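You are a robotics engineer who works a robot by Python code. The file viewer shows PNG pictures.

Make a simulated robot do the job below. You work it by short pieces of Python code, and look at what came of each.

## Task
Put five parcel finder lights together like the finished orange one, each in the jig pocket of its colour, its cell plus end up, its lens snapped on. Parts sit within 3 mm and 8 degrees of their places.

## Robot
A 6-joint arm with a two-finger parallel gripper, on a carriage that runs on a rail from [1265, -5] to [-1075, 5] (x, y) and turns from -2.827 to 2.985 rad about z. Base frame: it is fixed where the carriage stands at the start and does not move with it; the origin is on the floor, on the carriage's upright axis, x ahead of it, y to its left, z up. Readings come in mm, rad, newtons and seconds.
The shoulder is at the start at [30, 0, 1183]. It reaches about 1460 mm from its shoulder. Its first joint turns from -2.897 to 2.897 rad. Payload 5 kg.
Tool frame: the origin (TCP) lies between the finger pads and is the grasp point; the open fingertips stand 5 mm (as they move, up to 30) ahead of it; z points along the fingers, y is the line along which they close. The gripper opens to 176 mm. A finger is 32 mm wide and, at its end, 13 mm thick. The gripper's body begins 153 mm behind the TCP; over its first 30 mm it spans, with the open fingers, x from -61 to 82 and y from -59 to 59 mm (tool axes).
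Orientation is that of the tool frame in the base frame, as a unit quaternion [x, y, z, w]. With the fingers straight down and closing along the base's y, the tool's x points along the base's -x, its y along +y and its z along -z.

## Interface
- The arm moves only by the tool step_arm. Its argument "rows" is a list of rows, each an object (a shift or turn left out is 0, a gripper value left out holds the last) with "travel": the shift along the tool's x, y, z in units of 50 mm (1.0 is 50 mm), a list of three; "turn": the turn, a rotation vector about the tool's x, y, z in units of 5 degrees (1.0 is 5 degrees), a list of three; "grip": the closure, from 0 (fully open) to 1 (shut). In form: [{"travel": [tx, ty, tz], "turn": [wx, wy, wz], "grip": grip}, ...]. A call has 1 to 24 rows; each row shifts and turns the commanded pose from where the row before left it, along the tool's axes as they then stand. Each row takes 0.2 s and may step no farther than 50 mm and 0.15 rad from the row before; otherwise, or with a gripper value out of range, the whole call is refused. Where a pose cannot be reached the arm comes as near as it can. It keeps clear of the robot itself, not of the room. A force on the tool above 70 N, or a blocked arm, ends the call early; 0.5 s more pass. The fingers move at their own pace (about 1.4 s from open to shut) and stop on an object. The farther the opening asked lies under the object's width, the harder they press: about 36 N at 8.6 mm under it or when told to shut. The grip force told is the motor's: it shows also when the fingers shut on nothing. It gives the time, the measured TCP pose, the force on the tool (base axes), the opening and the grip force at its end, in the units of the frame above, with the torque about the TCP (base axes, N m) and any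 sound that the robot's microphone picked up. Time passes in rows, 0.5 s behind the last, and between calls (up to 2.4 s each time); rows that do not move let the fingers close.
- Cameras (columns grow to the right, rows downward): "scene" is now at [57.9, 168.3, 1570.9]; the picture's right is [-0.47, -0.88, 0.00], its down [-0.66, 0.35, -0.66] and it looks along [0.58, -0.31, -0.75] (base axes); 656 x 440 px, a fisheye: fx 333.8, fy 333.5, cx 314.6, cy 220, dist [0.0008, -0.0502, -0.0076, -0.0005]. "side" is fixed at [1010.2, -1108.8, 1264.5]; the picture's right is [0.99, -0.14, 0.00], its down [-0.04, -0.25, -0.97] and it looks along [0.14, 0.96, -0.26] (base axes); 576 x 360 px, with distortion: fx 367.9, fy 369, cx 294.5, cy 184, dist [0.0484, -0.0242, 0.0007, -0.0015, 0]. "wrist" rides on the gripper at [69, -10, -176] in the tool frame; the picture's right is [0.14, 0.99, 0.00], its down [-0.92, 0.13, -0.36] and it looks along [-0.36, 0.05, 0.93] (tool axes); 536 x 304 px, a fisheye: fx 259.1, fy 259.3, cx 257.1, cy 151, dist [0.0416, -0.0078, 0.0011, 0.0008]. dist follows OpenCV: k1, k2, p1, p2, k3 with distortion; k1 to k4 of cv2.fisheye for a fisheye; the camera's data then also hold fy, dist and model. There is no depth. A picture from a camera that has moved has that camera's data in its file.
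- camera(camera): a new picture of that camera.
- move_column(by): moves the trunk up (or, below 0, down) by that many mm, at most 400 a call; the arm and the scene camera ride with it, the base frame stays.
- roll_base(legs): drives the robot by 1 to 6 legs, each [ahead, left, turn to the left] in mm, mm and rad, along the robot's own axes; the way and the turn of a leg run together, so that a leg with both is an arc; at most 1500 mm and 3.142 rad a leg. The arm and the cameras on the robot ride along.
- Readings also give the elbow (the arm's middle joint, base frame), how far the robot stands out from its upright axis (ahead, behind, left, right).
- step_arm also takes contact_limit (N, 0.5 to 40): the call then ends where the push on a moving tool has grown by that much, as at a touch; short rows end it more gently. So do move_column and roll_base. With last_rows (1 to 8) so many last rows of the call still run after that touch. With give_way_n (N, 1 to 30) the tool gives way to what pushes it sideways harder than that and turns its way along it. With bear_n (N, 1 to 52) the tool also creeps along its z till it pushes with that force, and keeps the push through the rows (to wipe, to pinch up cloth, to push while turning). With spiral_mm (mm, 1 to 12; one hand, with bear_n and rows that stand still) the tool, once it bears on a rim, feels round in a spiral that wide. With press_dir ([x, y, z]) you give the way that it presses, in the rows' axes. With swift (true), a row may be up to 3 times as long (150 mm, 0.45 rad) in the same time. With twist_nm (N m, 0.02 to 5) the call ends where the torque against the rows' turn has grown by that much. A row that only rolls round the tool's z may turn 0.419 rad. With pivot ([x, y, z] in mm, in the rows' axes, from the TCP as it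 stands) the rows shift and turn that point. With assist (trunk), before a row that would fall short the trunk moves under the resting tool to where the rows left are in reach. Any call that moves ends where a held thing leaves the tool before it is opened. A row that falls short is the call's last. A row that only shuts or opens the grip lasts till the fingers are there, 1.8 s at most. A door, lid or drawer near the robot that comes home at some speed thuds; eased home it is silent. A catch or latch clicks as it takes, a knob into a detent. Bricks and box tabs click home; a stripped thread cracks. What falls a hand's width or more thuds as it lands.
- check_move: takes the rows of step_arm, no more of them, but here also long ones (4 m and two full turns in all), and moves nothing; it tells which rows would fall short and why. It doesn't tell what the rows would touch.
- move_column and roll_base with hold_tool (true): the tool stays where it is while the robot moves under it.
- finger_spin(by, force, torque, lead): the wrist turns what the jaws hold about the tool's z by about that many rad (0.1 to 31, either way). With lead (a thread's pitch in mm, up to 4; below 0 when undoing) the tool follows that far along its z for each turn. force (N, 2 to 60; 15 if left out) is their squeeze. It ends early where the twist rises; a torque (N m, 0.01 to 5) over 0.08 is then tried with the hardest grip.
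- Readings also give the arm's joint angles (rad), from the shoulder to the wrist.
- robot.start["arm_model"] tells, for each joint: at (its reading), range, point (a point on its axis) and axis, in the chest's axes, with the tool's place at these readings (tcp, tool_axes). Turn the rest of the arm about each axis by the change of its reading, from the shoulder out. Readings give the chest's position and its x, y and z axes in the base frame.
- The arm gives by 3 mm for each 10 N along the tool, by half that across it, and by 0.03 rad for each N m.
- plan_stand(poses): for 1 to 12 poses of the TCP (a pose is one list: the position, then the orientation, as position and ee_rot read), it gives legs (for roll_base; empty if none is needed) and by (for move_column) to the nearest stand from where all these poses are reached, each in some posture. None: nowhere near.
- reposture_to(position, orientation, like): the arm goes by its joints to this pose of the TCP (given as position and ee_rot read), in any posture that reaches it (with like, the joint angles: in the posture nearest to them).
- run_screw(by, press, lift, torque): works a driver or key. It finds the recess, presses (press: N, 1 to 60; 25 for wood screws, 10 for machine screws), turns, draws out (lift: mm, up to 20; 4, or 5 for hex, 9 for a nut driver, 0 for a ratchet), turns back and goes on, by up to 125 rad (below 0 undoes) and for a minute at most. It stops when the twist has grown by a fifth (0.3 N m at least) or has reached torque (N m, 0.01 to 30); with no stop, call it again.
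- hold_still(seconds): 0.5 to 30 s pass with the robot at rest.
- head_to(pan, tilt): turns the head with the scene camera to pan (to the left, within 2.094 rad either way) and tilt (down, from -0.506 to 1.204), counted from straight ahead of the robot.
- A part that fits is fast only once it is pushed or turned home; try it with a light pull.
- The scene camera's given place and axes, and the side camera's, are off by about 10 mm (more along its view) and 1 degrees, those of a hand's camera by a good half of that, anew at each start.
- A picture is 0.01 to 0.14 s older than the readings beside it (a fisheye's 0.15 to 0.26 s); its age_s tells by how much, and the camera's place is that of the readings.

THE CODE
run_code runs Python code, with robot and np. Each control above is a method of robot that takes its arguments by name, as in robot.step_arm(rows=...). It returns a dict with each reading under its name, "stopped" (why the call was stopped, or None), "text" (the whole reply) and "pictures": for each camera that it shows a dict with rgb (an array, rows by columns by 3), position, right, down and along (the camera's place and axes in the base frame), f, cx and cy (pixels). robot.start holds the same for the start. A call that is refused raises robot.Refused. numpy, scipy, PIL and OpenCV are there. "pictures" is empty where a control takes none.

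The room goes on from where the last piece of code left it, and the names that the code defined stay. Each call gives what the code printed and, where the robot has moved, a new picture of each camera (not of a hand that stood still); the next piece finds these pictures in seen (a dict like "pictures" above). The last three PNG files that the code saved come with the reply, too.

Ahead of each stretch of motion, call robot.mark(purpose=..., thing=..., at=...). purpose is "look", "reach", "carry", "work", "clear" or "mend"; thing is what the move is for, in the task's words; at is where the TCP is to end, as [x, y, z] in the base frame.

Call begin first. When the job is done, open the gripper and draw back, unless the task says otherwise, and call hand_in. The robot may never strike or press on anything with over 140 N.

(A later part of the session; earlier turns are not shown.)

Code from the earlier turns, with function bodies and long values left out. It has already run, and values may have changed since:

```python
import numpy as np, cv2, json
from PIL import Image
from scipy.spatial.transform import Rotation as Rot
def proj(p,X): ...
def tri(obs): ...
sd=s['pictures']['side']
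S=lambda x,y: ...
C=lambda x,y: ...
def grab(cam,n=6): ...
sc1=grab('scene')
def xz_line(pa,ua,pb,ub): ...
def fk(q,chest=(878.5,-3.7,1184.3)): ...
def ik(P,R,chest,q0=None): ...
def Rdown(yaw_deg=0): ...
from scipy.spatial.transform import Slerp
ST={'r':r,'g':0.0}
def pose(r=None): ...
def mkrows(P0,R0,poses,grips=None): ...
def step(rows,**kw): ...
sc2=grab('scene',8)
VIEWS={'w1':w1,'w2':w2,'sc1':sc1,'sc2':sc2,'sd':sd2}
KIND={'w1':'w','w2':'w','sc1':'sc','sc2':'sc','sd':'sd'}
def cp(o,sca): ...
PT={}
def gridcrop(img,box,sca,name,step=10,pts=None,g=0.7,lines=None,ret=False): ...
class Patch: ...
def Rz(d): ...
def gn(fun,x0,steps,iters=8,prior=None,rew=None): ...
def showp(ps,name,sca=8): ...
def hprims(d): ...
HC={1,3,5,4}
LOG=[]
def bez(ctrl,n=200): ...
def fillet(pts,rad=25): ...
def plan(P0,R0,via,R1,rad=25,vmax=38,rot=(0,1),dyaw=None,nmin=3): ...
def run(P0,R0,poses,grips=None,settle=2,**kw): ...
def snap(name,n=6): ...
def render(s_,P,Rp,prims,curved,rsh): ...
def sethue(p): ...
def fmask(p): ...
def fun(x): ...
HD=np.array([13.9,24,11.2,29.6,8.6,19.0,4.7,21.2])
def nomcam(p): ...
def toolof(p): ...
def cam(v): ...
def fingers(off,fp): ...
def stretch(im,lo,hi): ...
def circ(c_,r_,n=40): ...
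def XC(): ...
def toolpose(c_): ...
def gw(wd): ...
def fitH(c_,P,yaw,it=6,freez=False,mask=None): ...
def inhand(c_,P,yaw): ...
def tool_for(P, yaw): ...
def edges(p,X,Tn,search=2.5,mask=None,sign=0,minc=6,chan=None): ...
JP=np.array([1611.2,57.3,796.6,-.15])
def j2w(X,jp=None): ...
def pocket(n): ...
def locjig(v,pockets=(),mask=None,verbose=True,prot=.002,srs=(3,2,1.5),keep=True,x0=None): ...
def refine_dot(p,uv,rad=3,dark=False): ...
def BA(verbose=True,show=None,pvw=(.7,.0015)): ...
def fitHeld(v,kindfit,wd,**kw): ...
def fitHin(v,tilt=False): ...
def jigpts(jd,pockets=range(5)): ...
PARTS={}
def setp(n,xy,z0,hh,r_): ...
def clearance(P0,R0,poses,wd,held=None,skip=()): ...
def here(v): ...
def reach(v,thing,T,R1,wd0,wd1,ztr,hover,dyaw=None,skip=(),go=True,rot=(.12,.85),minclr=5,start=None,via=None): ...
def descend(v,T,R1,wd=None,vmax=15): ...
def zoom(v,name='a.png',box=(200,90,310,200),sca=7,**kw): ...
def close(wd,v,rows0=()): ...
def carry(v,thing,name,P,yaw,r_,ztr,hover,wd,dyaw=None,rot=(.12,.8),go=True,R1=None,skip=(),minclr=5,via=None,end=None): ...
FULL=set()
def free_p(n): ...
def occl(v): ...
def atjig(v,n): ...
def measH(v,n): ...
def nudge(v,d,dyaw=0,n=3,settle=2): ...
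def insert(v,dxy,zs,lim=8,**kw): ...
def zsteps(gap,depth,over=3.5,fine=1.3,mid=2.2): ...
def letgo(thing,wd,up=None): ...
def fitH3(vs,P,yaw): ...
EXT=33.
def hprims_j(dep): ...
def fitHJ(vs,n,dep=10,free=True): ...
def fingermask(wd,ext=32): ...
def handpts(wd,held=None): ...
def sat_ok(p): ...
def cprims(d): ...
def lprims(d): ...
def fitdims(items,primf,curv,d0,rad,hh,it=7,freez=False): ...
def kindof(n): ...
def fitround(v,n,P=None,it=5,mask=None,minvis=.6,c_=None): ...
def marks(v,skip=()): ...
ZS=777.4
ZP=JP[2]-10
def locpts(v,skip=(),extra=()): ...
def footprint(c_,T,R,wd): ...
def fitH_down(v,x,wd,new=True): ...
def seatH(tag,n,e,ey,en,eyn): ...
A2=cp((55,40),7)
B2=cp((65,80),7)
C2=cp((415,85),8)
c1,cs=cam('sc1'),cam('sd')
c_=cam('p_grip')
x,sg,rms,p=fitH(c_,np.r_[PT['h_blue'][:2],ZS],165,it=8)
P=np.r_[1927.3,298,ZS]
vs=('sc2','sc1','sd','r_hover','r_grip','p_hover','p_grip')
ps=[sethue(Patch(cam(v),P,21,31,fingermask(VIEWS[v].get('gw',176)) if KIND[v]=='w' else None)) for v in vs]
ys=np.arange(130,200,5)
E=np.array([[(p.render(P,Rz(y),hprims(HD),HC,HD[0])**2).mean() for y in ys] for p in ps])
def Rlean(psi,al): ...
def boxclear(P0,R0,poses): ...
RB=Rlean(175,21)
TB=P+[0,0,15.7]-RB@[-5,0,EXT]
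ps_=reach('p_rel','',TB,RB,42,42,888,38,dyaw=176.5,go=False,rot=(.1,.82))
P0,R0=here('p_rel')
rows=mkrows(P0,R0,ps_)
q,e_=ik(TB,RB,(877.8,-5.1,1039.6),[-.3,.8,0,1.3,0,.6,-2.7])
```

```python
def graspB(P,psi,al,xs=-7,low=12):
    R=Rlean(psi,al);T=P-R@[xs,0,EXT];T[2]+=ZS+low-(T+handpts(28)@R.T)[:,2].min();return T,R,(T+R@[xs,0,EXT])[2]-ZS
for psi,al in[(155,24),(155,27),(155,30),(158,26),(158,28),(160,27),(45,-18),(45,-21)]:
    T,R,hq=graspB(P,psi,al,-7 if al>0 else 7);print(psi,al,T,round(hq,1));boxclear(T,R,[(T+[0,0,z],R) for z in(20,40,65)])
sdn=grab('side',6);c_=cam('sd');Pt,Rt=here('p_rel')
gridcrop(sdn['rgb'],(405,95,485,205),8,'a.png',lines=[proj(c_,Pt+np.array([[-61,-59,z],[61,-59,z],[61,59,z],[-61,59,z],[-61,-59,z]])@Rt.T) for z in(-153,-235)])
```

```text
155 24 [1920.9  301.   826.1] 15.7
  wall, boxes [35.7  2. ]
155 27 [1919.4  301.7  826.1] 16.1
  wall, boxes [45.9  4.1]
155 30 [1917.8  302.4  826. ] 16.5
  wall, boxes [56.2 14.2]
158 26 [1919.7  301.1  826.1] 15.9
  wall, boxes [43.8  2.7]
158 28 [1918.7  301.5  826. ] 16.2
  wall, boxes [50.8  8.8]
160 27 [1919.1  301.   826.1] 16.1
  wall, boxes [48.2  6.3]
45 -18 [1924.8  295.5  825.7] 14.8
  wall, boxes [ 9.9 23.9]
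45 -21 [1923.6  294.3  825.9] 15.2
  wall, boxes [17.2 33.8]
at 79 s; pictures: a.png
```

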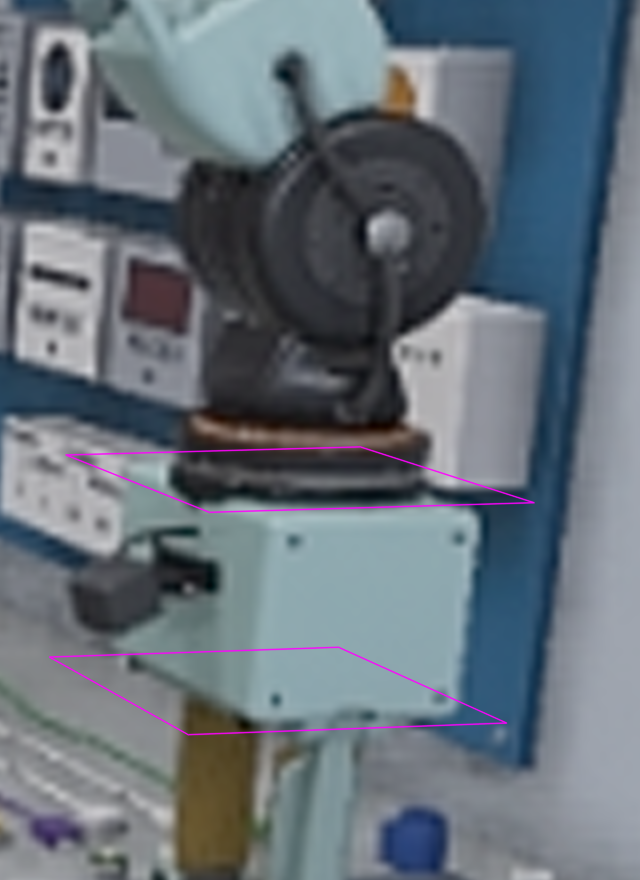

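```python
def plan(P0,R0,via,R1,rad=25,vmax=38,rot=(0,1),dyaw=None,nmin=3,wmax=.142):
    path=fillet([P0]+list(via),rad);sl_=np.r_[0,np.cumsum(np.linalg.norm(np.diff(path,axis=0),axis=1))];Lt=max(sl_[-1],1e-6)
    yw=lambda R:np.degrees(np.arctan2(-R[0,1],R[1,1]))
    y0,y1=yw(R0),yw(R1)
    if dyaw is None: dyaw=(y1-y0+180)%360-180
    else: dyaw=dyaw+((y1-y0-dyaw+180)%360-180)
    T0,T1=Rz(-y0)@R0,Rz(-y1)@R1;slp=Slerp([0,1],Rot.from_matrix([T0,T1]))
    f=np.linspace(0,1,400)
    w=np.clip((f-rot[0])/(rot[1]-rot[0]),0,1);w=.7*w+.3*(3*w**2-2*w**3)
    ang=np.hypot(np.radians(dyaw),np.linalg.norm(Rot.from_matrix(T0.T@T1).as_rotvec()))
    cost=np.r_[0,np.cumsum(((np.diff(f)*Lt/vmax)**6+(np.diff(w)*ang/wmax)**6)**(1/6))]+1e-9*np.arange(400)
    tot=cost[-1];n=nmin
    while True:
        v=np.minimum(1,np.minimum(np.arange(n)+.7,n-np.arange(n)-.45)/1.8);u=np.cumsum(v)/v.sum()
        if (v/v.sum()*tot).max()<=1.03:break
        n+=1
    fs=np.interp(u*tot,cost,f);out=[]
    for ff in fs:
        ww=float(np.clip(np.interp(ff,f,w),0,1));out.append((np.array([np.interp(ff*Lt,sl_,path[:,i]) for i in range(3)]),Rz(y0+dyaw*ww)@slp(ww).as_matrix()))
    return out
def run(P0,R0,poses,grips=None,settle=2,**kw):
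    rows=mkrows(P0,R0,poses,grips);extra=len(rows)<=24 and len(rows)+settle>24
    if not extra: rows+=[{'travel':[0,0,0]} for _ in range(settle)]
    while rows:
        ch,rows=rows[:24],rows[24:]
        r=step(ch,**kw)
        if r['stopped']:break
    if extra and not r['stopped']: r=robot.hold_still(seconds=.5);ST['r']=r
    P,R=pose();print('  err vs aim',P-poses[-1][0],np.degrees(Rot.from_matrix(R@poses[-1][1].T).as_rotvec()).round(2).tolist());LOG.append((poses[-1],(P,R)));return r
TB,RB,hq=graspB(P,156,28);print(TB,hq)
ps_=reach('p_rel','',TB,RB,42,42,886,38,dyaw=157,go=False,rot=(.06,.93));P0,R0=here('p_rel');boxclear(P0,R0,ps_+[(TB,RB)])
print(robot.check_move(rows=mkrows(P0,R0,ps_)[:24])['text'])
```

```text
[1918.8  301.8  826. ] 16.22524406507307
  clearance [('j_purple', np.float64(5.7)), ('h_blue', np.float64(20.2)), ('lens3', np.float64(37.0)), ('cell2', np.float64(39.0))]
  rows 23
  wall, boxes [49.8  7.8]
every row is in reach
at 79 s; pictures: scene, wrist, side
```

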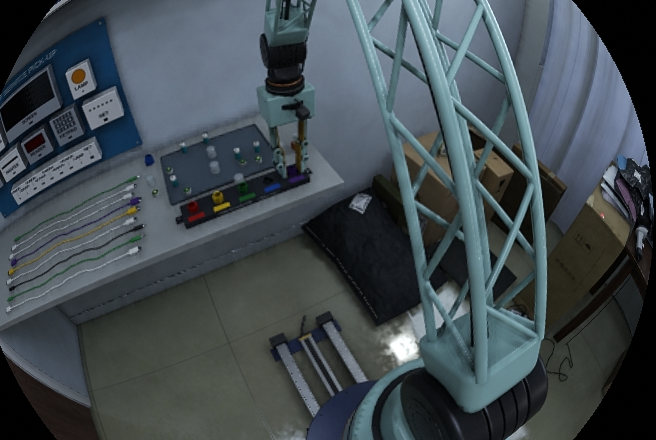

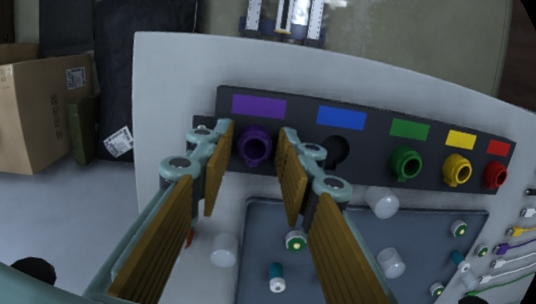

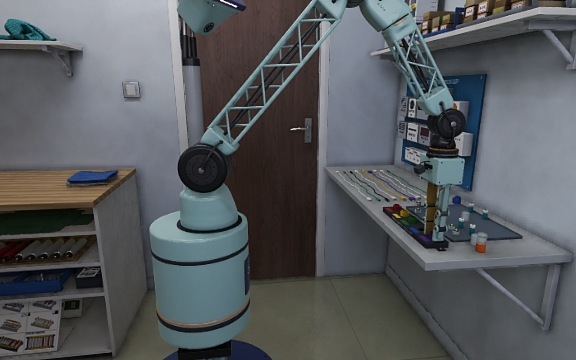

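```python
P0,R0=here('p_rel');Th=TB-RB[:,2]*42
ps_=plan(P0,R0,[[P0[0],P0[1],886],Th-RB[:,2]*26,Th],RB,rad=[36,22],vmax=40,rot=(.06,.93),dyaw=157);print(len(ps_))
assert clearance(P0,R0,ps_,42)>4.5 and boxclear(P0,R0,ps_)>15
robot.mark(purpose="reach",thing="blue housing",at=TB.round(0).tolist())
run(P0,R0,ps_,None,settle=3)
snap('b_hover');locpts('b_hover');c_=cam('b_hover');x,sg,rms,p=fitH(c_,P,135,mask=fingermask(42));print(x,rms,here('b_hover')[0]);showp([p],'b.png')
sdn=grab('side',6);gridcrop(sdn['rgb'],(405,85,505,225),7,'c.png')
```

```text
23
  clearance [('j_purple', np.float64(5.7)), ('h_blue', np.float64(24.5)), ('lens3', np.float64(37.1)), ('lens2', np.float64(41.8))]
  wall, boxes [67.9 25.9]
t 83.9 P [1902.4  310.1  860.1] yaw 156.14 lean(24.58,-11.12) F [0.7, 0.2, -1.2] M [-0.02, -0.08, -0.01] w 42.1 gf 0.0 stop: None
  err vs aim [ 1.1  0.4 -2.1] [-0.08, -0.17, -0.17]
  loc b_hover ['cell1', 'led1', 'cell2', 'led2', 'cell3', 'cell4', 'led5'] res [0.3, 0.3, -0.2, -0.5, 0.1, 0.2, 0.1, 0.0, -0.5, 0.0, 0.0, -0.1, -0.0, -0.0] tool [1901.   310.4  861.1]
[1927.4  298.5  777.4  136.8] 3.842680045723541 [1901.   310.4  861.1]
at 84 s; pictures: scene, wrist, side, b.png, c.png
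```

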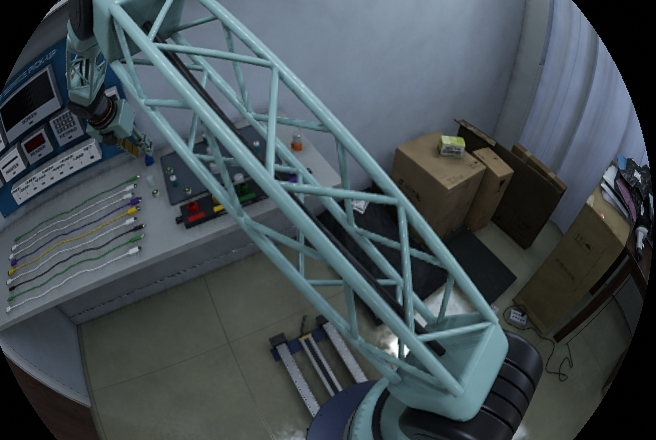

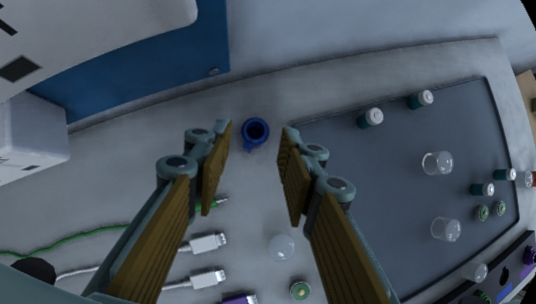

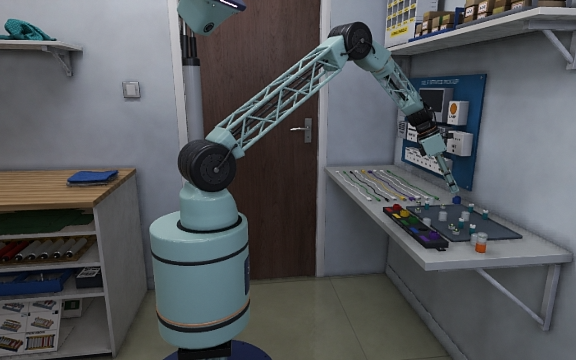

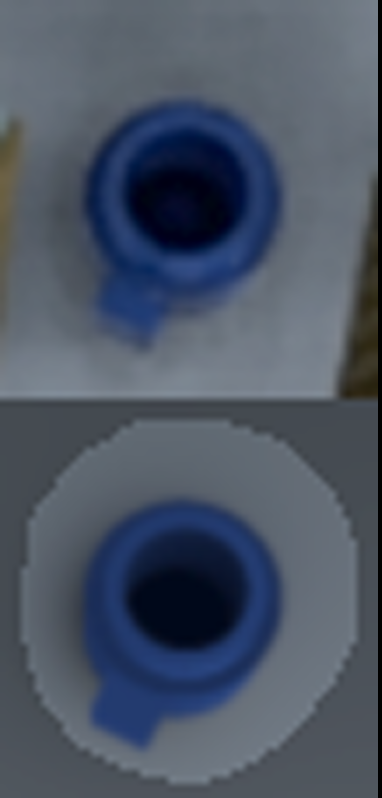

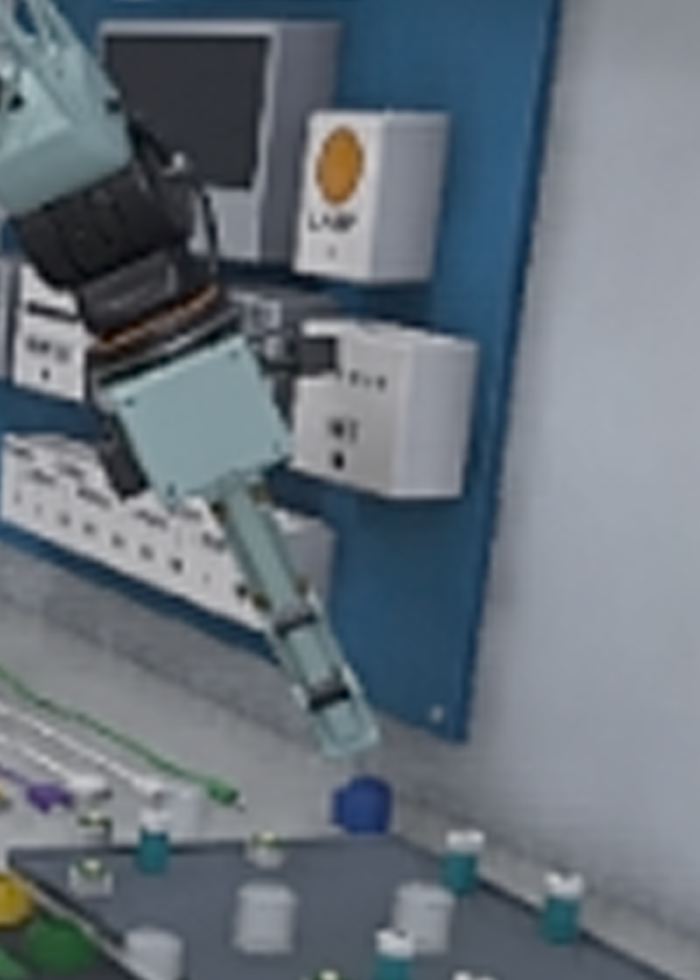

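```python
TB,RB,hq=graspB(x[:3],155.5,28);P0,R0=here('b_hover')
ps_=plan(P0,R0,[TB-RB[:,2]*20,TB],RB,rad=12,vmax=13,rot=(0,.5));boxclear(P0,R0,ps_)
run(P0,R0,ps_,None,settle=2)
x,rms,ih,p=fitH_down('b_down',x,42);print(sat_ok(p),here('b_down')[0]-TB);showp([p],'a.png')
Pt,Rt=here('b_down');print('low corner',(Pt+handpts(28)@Rt.T)[:,2].min()-ZS)
```

```text
wall, boxes [49.5  7.5]
t 86.1 P [1919.2  302.6  826.4] yaw 155.53 lean(24.39,-11.33) F [0.8, 0.0, 0.1] M [-0.01, 0.03, 0.03] w 42.1 gf 0.1 stop: None
    ['mean force: [-0.09, 0.18, -0.32]']
  err vs aim [0.3 0.2 0.4] [-0.17, 0.08, -0.07]
  loc b_down ['cell2', 'cell3', 'cell4'] res [0.2, 0.2, -0.3, 0.1, 0.2, -0.2] tool [1919.1  301.6  827. ]
   b_down [1927.2  298.7  777.4  136.3] rms 4.8 in tool [-15.6  -0.9  47.9] dyaw 19.4
0.2537375415282392 [ 0.1 -0.8  1. ]
low corner 12.927485177375615
at 86 s; pictures: scene, wrist, side, a.png
```

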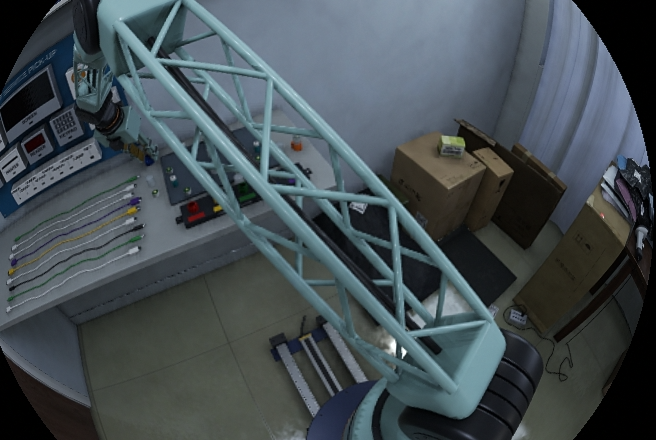

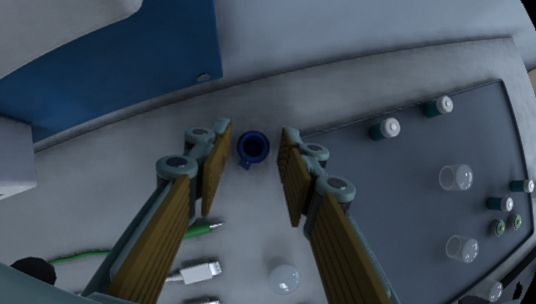

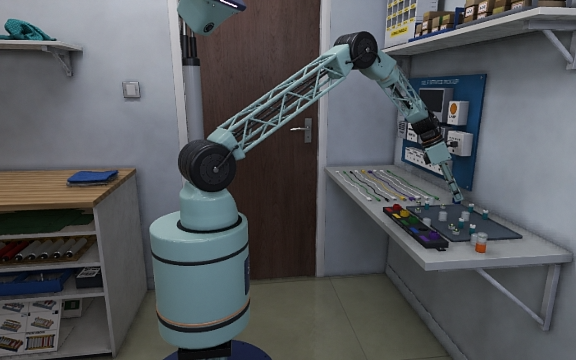

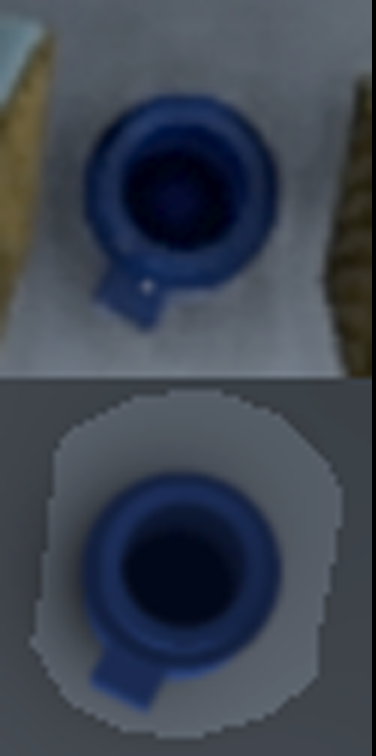

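```python
close(19,'b_grip');x,rms,HAND,p=fitH_down('b_grip',x,28,False);showp([p],'b.png')
assert 27<ST['r']['grip_width']<29.5 and rms<8
P0,R0=here('b_grip');T,R1=tool_for(pocket('blue')+[.3,.2,0],JP[3]);Th=T+[0,0,10]
ps_=plan(P0,R0,[P0+[-16,5,62],[Th[0],Th[1],888],Th],R1,rad=[34,22],vmax=38,rot=(.12,.9));print(len(ps_),T)
assert clearance(P0,R0,ps_,28,(HAND[0],19,HAND[1]),skip=('h_blue',))>8 and boxclear(P0,R0,ps_)>5
robot.mark(purpose="carry",thing="blue housing to the blue jig pocket",at=(T-[0,0,10]).round(0).tolist());PARTS.pop('h_blue')
run(P0,R0,ps_,None,settle=3)
e,ey,en,eyn=measH('b_pk','blue');zoom('b_pk',g=.5)
```

```text
t 86.8 P [1919.2  302.5  826.5] yaw 155.53 lean(24.39,-11.33) F [0.4, 0.2, 0.3] M [-0.03, -0.01, -0.02] w 27.2 gf 28.2 stop: None
    ['mean force: [-0.14, 0.32, -0.32]']
  loc b_grip ['cell2', 'cell3', 'cell4'] res [0.1, 0.2, -0.4, 0.0, 0.1, -0.2] tool [1919.4  302.   826.8]
   b_grip [1927.2  298.3  777.4  136.5] rms 4.5 in tool [-15.5   0.1  47.7] dyaw 19.1
21 [1618.9  -11.2  844.8]
  clearance [('lens3', np.float64(25.9)), ('j_green', np.float64(27.6)), ('lens2', np.float64(29.3)), ('j_purple', np.float64(30.6))]
  wall, boxes [48.7  6.7]
t 91.7 P [1617.3  -12.2  857.6] yaw 19.10 lean(-25.26,-8.76) F [0.2, 0.1, -0.6] M [0.01, 0.02, 0.02] w 27.2 gf 28.0 stop: None
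    ['mean force: [0.22, 0.14, -0.25]']
  err vs aim [-1.6 -1.   2.8] [-0.06, -0.12, 0.22]
b_pk n 137 137 rms 0.13 dv [-1.   1.2 -0.4] [-0.01, 0.0, -0.06]
in-hand change [-0.26, -0.27, -0.82] rms 8.5
  part-pocket [-0.78, -0.6, 12.09] yaw -0.6 | by grasp [-0.52, -0.33, 12.09] yaw 0.2 tilt [-0.1  0.1]
at 92 s; pictures: scene, wrist, side, b.png, a.png
```

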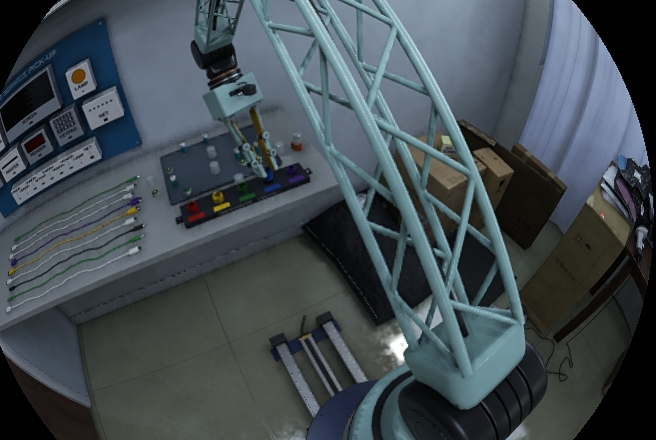

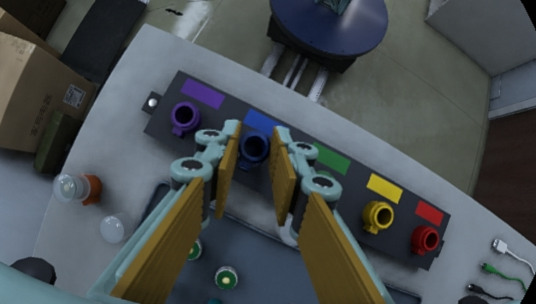

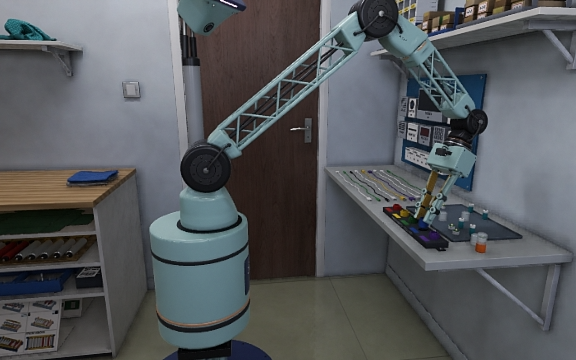

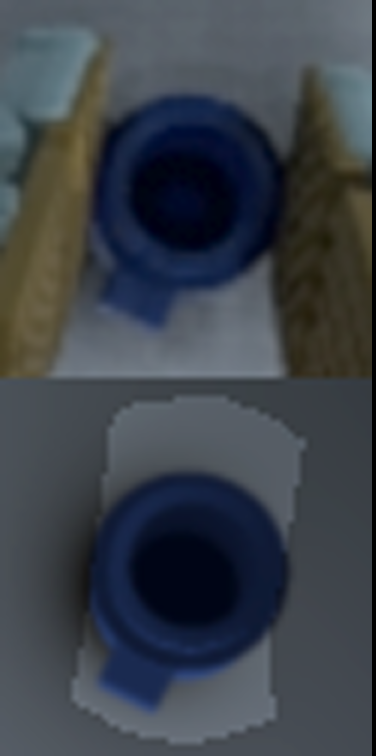

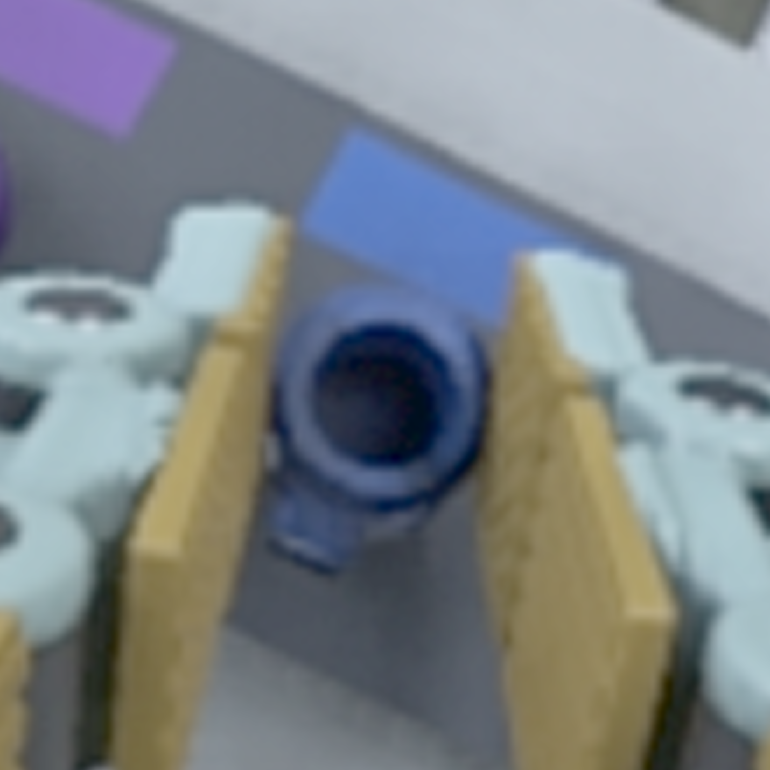

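```python
AIM=np.array([.12,.27,0])
def seatH(tag,n,e,ey,en,eyn):
    wm=lambda e,en:.5*e+.5*en-AIM
    m=wm(e,en);v=tag+'_pk'
    nudge(v,[-m[0],-m[1],2.3-m[2]],-(.5*ey+.5*eyn))
    v=tag+'_pk2';e,ey,en,eyn=measH(v,n);m=wm(e,en)
    if np.linalg.norm(m[:2])>.6:
        nudge(v,[-m[0],-m[1],min(0,1.3-m[2])],0,n=2);v=tag+'_pk3';e,ey,en,eyn=measH(v,n);m=wm(e,en)
        if np.linalg.norm(m[:2])>.7: return None
    insert(v,(-m[0],-m[1]),zsteps(m[2],10,over=5),lim=6)
    o=measH(tag+'_in',n);zoom(tag+'_in',g=.5);return o
o=seatH('b','blue',e,ey,en,eyn)
```

```text
t 92.8 P [1618.9  -12.4  846.5] yaw 19.10 lean(-25.26,-8.76) F [0.2, -1.2, -0.9] M [-0.01, 0.0, -0.01] w 27.2 gf 28.1 stop: None
    ['mean force: [-0.13, -0.11, -0.99]']
b_pk2 n 150 150 rms 0.11 dv [-0.9  1.4  1.7] [0.0, -0.02, -0.06]
in-hand change [-0.87, -0.55, 2.44] rms 8.1
  part-pocket [0.58, -0.75, 1.42] yaw 2.7 | by grasp [1.45, -0.2, 1.42] yaw 0.2 tilt [-0.1  0.1]
t 93.7 P [1619.6  -10.   846.4] yaw 19.10 lean(-25.36,-8.78) F [-0.1, 0.3, -0.9] M [0.02, 0.02, 0.02] w 27.2 gf 27.9 stop: None
    ['mean force: [0.18, 0.34, 0.38]']
b_pk3 n 150 150 rms 0.11 dv [-0.6  1.4  0.1] [0.01, -0.08, -0.01]
in-hand change [-0.81, -0.55, 1.92] rms 8.1
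  part-pocket [0.2, 0.64, 1.72] yaw 2.2 | by grasp [1.01, 1.19, 1.72] yaw 0.2 tilt [-0.1 -0. ]
at 94 s; pictures: scene, wrist, side
```

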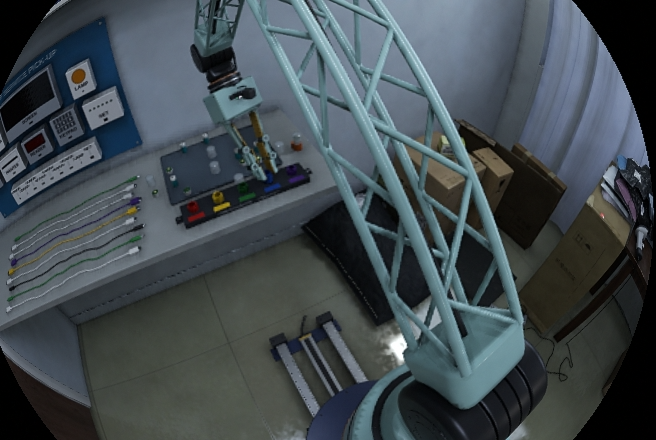

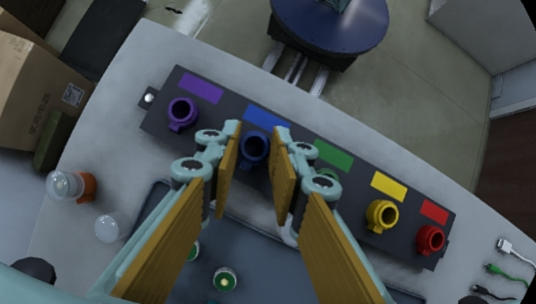

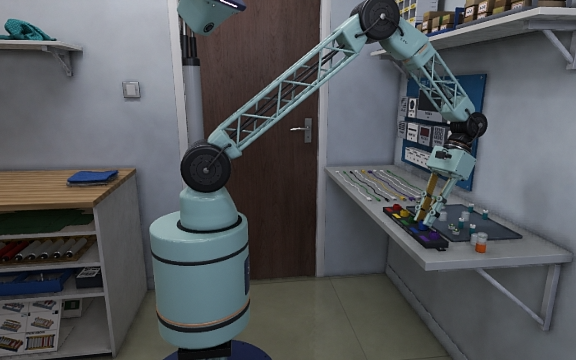

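```python
o=[];X_=XC()
ln=[proj(X_,HAND[0]+circ([0,0,29.6],8.6)@HAND[1].T),proj(X_,HAND[0]+circ([0,0,24],13.9)@HAND[1].T),proj(X_,HAND[0]+np.array([[13,4.7,21.2],[19,4.7,21.2],[19,-4.7,21.2],[13,-4.7,21.2]])@HAND[1].T)]
for v in('b_grip','b_pk','b_pk3'):
    im=VIEWS[v]['f32'];st_=stretch(im,5,110 if v!='b_grip' else 70)
    o.append(np.vstack([gridcrop(st_,(233,125,276,177),11,None,g=.8,ret=True),gridcrop(st_,(233,125,276,177),11,None,g=.8,ret=True,lines=ln)]))
Image.fromarray(np.hstack(o)).save('a.png')
```

```text
at 94 s; pictures: a.png
```

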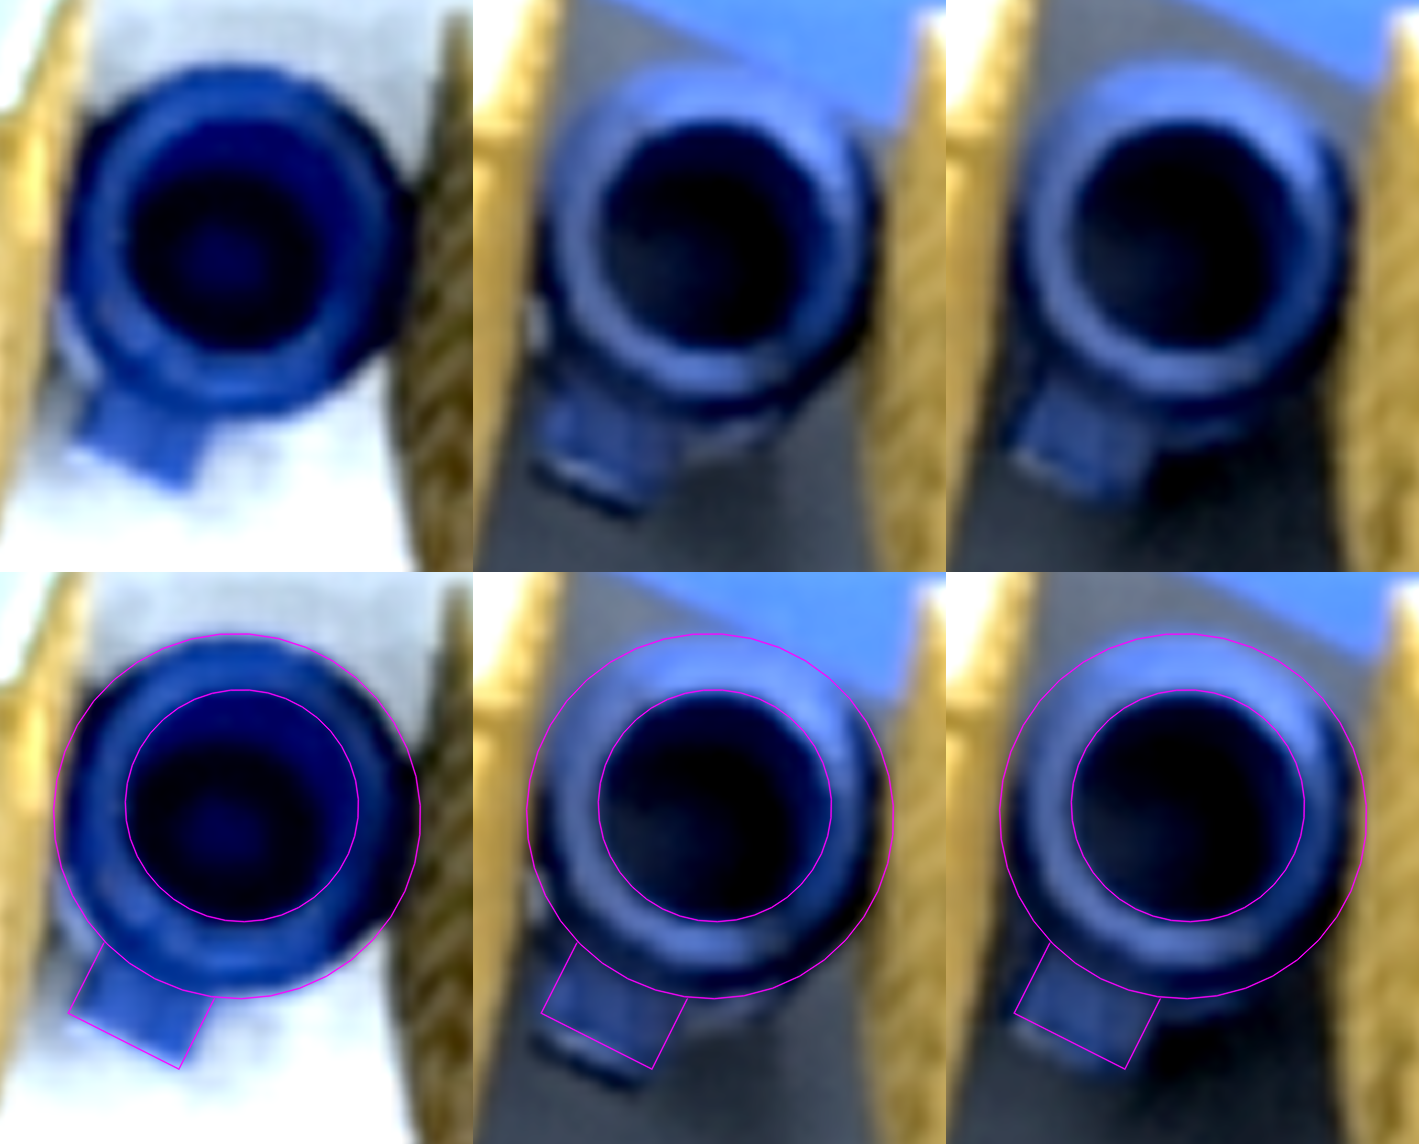

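```python
def measG(v,n,target=None):
    atjig(v,n);Pt,Rt=here(v);m=Pt+Rt@HAND[0]-(pocket(n) if target is None else target);print('  offset',m.round(2).tolist());return m
m=en-AIM
nudge('b_pk3',[-m[0],-m[1],-.4],0,n=2)
m=measG('b_pk4','blue')-AIM
if np.linalg.norm(m[:2])<.65:
    insert('b_pk4',(-m[0],-m[1]),zsteps(m[2],10,over=5),lim=6);m=measG('b_in','blue');zoom('b_in',g=.5)
```

```text
t 94.6 P [1618.4  -10.2  846.3] yaw 19.10 lean(-25.36,-8.78) F [-0.1, -1.2, 0.0] M [-0.04, 0.01, -0.01] w 27.2 gf 27.7 stop: None
    ['mean force: [-0.04, -0.74, -0.22]']
b_pk4 n 149 149 rms 0.11 dv [0.4 1.4 0.5] [-0.01, 0.0, -0.01]
  offset [1.38, 1.76, 0.94]
at 95 s; pictures: scene, wrist, side
```

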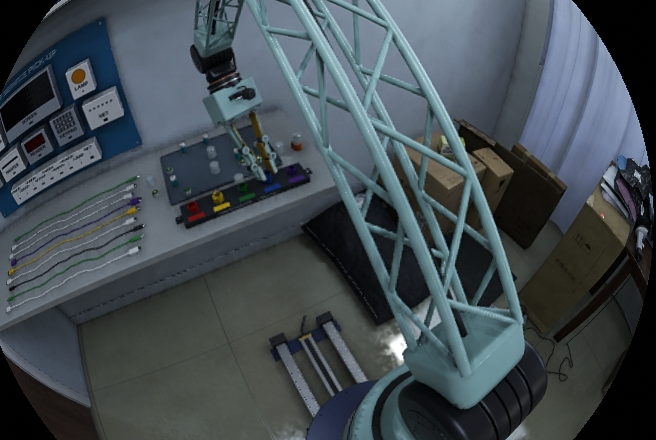

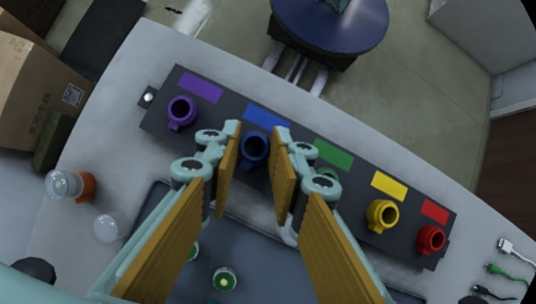

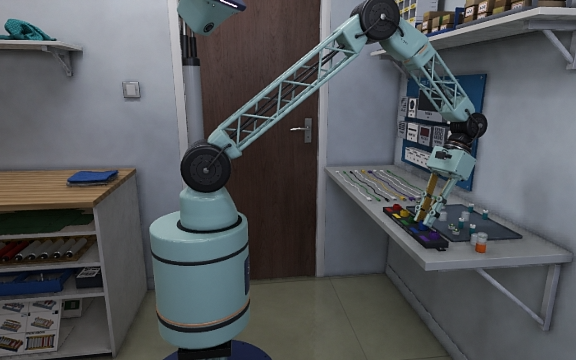

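```python
nudge('b_pk4',[-m[0],-m[1],0.2],0,n=2)
m=measG('b_pk5','blue')-AIM
if np.linalg.norm(m[:2])<.7:
    insert('b_pk5',(-m[0],-m[1]),zsteps(m[2],10,over=5),lim=6);m=measG('b_in','blue');zoom('b_in',g=.5)
```

```text
t 95.5 P [1618.1  -11.3  846.2] yaw 19.10 lean(-25.26,-8.76) F [-0.2, 0.3, -0.2] M [0.0, 0.03, 0.03] w 27.2 gf 27.9 stop: None
    ['mean force: [0.1, 0.06, 0.1]']
b_pk5 n 148 148 rms 0.11 dv [-0.5  1.7 -0.2] [-0.0, -0.0, 0.01]
  offset [0.83, 0.72, 2.01]
at 96 s; pictures: scene, wrist, side
```

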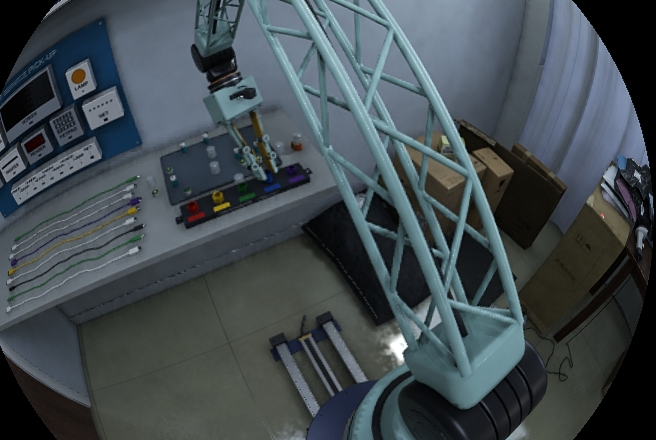

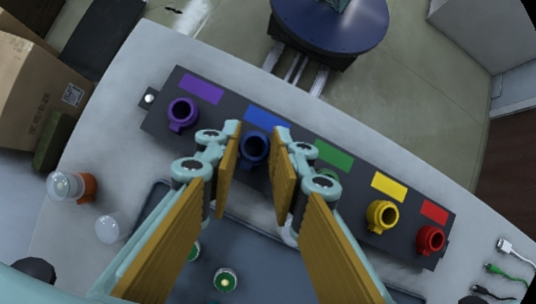

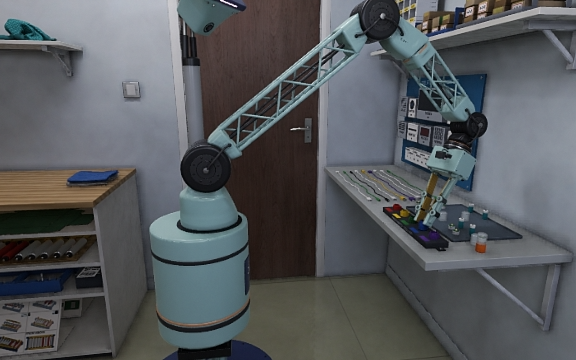

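```python
P0,R0=here('b_pk5');d=np.array([-.85,-.45,0])
zs=[.5]+[.5+z for z in zsteps(1.5,10,over=5)]
r=step(mkrows(P0,R0,[(P0+d-[0,0,z],R0) for z in zs]),contact_limit=6)
m=measG('b_in','blue');zoom('b_in',g=.5)
```

```text
t 98.2 P [1619.4  -11.1  835.7] yaw 19.11 lean(-25.56,-8.81) F [-0.2, -0.5, -0.2] M [0.0, 0.03, -0.01] w 27.2 gf 27.7 stop: stopped in row 11: the force on the tool changed by as much as was asked; the commanded pose now lies on the row's line, as far along as the tool got
    ["stopped in row 11: the force on the tool changed by as much as was asked; the commanded pose now lies on the row's line, as far along as the tool got"]
b_in n 153 153 rms 0.11 dv [-1.5  2.  -0.2] [-0.0, -0.01, -0.01]
  offset [0.54, 0.19, -9.94]
at 98 s; pictures: scene, wrist, side, a.png
```

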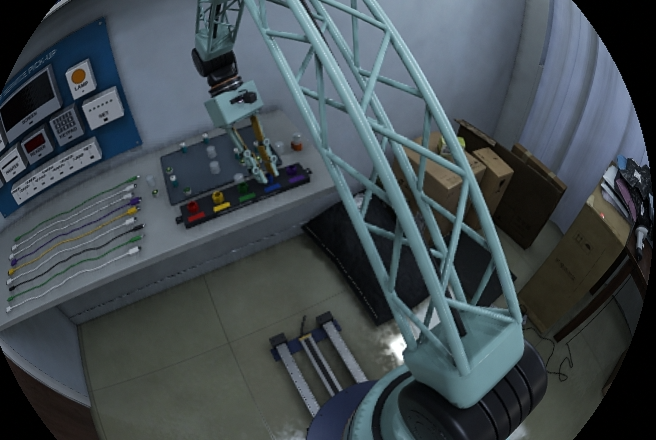

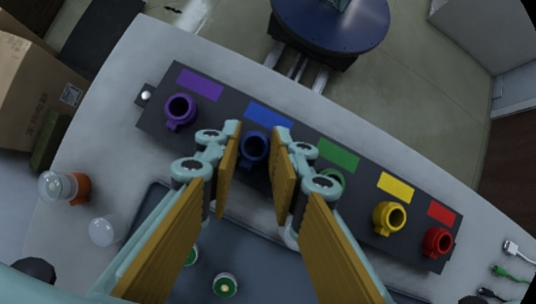

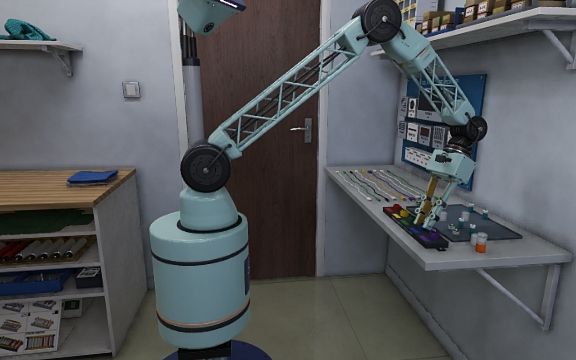

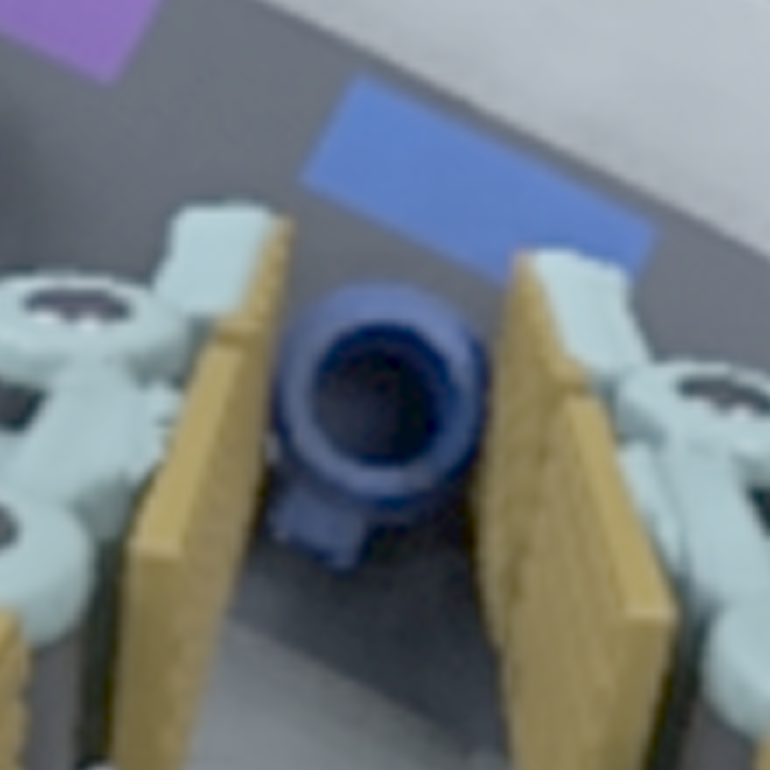

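```python
letgo("blue housing",40,up=0);setp('j_blue',pocket('blue'),ZP,30,15);FULL.add('blue')
c_=atjig('b_rel','blue');HO={}
for n,vs in dict(blue=['b_rel'],purple=['p_rel','b_rel'],green=['g_rel','p_rel','r_rel'],yellow=['y_rel','b_rel','p_rel'],red=['r_rel','b_rel']).items():
    x,sg,rms,ps=fitHJ(vs,n,free=False);print(n,x.round(2).tolist(),round(rms,1));HO[n]=x
pp=[]
for v,P_,yw_ in[('g_down',[1809.1,-176.3,ZS],-21.9),('g_down2',[1809.3,-176.5,ZS],-21),('y_hover',[1829.7,-104.6,ZS],-103),('y_down',[1829,-104.6,ZS],-103),('p_hover',[1684.7,308.6,ZS],44.6)]:
    p=sethue(Patch(cam(v),P_,22,32,fingermask(VIEWS[v]['gw'])))
    def pr(y):
        q=hprims(HD);q[1]=q[1][:6]+(y[4],5,y[3],6);return q
    y,sg,rms=gn(lambda y:p.render(np.r_[y[:2],ZS],Rz(y[2]),pr(y),HC,HD[0]),np.r_[P_[:2],yw_,4,8.6],[.3,.3,2,1,.2],8,rew=p.reweight);print(v,y[3:].round(2).tolist(),rms);pp.append(p)
showp(pp,'a.png')
```

```text
t 98.8 P [1619.5  -11.1  835.6] yaw 19.11 lean(-25.56,-8.81) F [-0.4, -0.1, -0.4] M [-0.03, -0.01, -0.01] w 40.3 gf 0.0 stop: None
    ['mean force: [-0.11, -0.2, 0.21]']
b_rel n 149 149 rms 0.11 dv [-1.5  2.  -0.2] [-0.0, -0.01, -0.0]
blue [-0.57, 0.08, 2.14] 8.7
purple [0.13, 0.21, -2.49] 5.5
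green [-0.04, -0.11, -1.77] 3.2
yellow [0.02, 0.43, -0.26] 6.6
red [-0.26, 0.45, -0.61] 7.7
g_down [6.25, 8.72] 5.91713134775336
g_down2 [4.19, 8.81] 4.959960974924676
y_hover [6.35, 8.67] 7.384075631749039
y_down [6.0, 8.66] 6.8341068373065745
p_hover [4.22, 8.62] 4.635324057737516
at 99 s; pictures: scene, wrist, side, a.png
```

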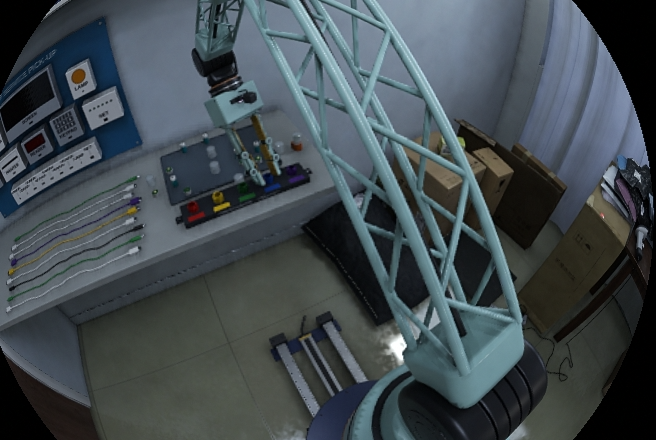

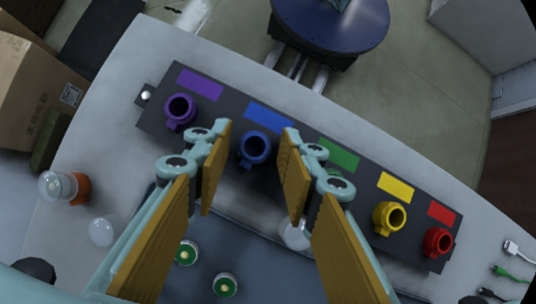

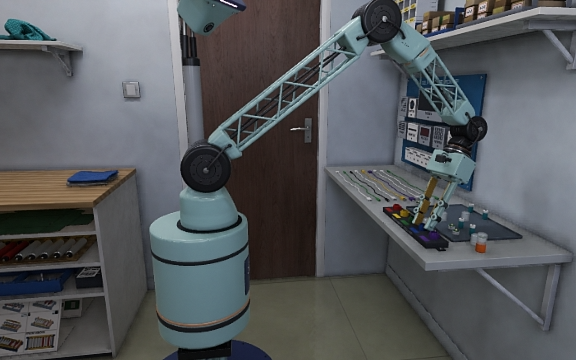

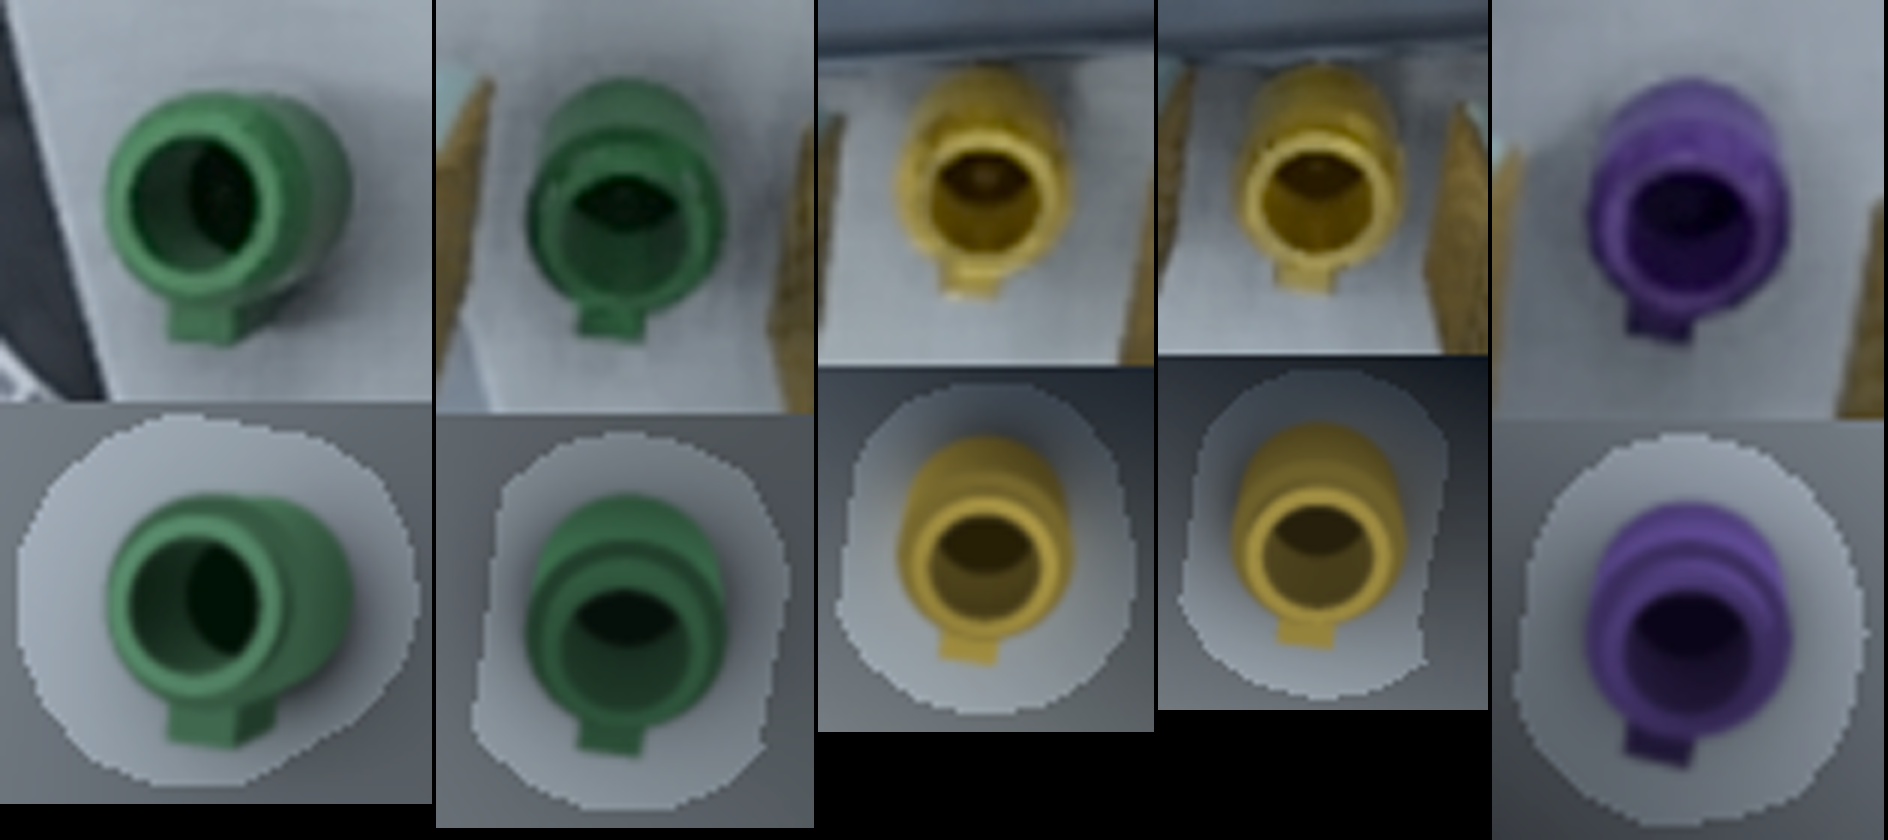

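```python
GC=59.
def ppos(n): return np.r_[PARTS[n]['xy'],PARTS[n]['z0']]
def hoverfit(tag,n):
    v=tag+'_hover';snap(v);locpts(v,skip=(n,));o=fitround(v,n,it=7,minvis=.4);print('  ',n,o[0],'moved',(o[0]-ppos(n))[:2],'rms %.1f'%o[2],'tool',here(v)[0]);showp([o[3]],'a.png');return o
reach('b_rel',"cell for the blue light",ppos('cell2')+[0,0,GC],Rdown(0),40,31,886,27,rot=(.12,.8))
o=hoverfit('c2','cell2')
```

```text
clearance [('j_blue', np.float64(4.9)), ('j_green', np.float64(8.6)), ('j_purple', np.float64(20.0)), ('cell2', np.float64(21.1))]
  rows 8
Traceback (most recent call last):
  File "code80", line 6, in <module>
    reach('b_rel',"cell for the blue light",ppos('cell2')+[0,0,GC],Rdown(0),40,31,886,27,rot=(.12,.8))
    ~~~~~^^^^^^^^^^^^^^^^^^^^^^^^^^^^^^^^^^^^^^^^^^^^^^^^^^^^^^^^^^^^^^^^^^^^^^^^^^^^^^^^^^^^^^^^^^^^^
  File "code39", line 42, in reach
    assert cl>minclr
           ^^^^^^^^^
AssertionError
at 99 s; pictures: none, as the robot has not moved
```

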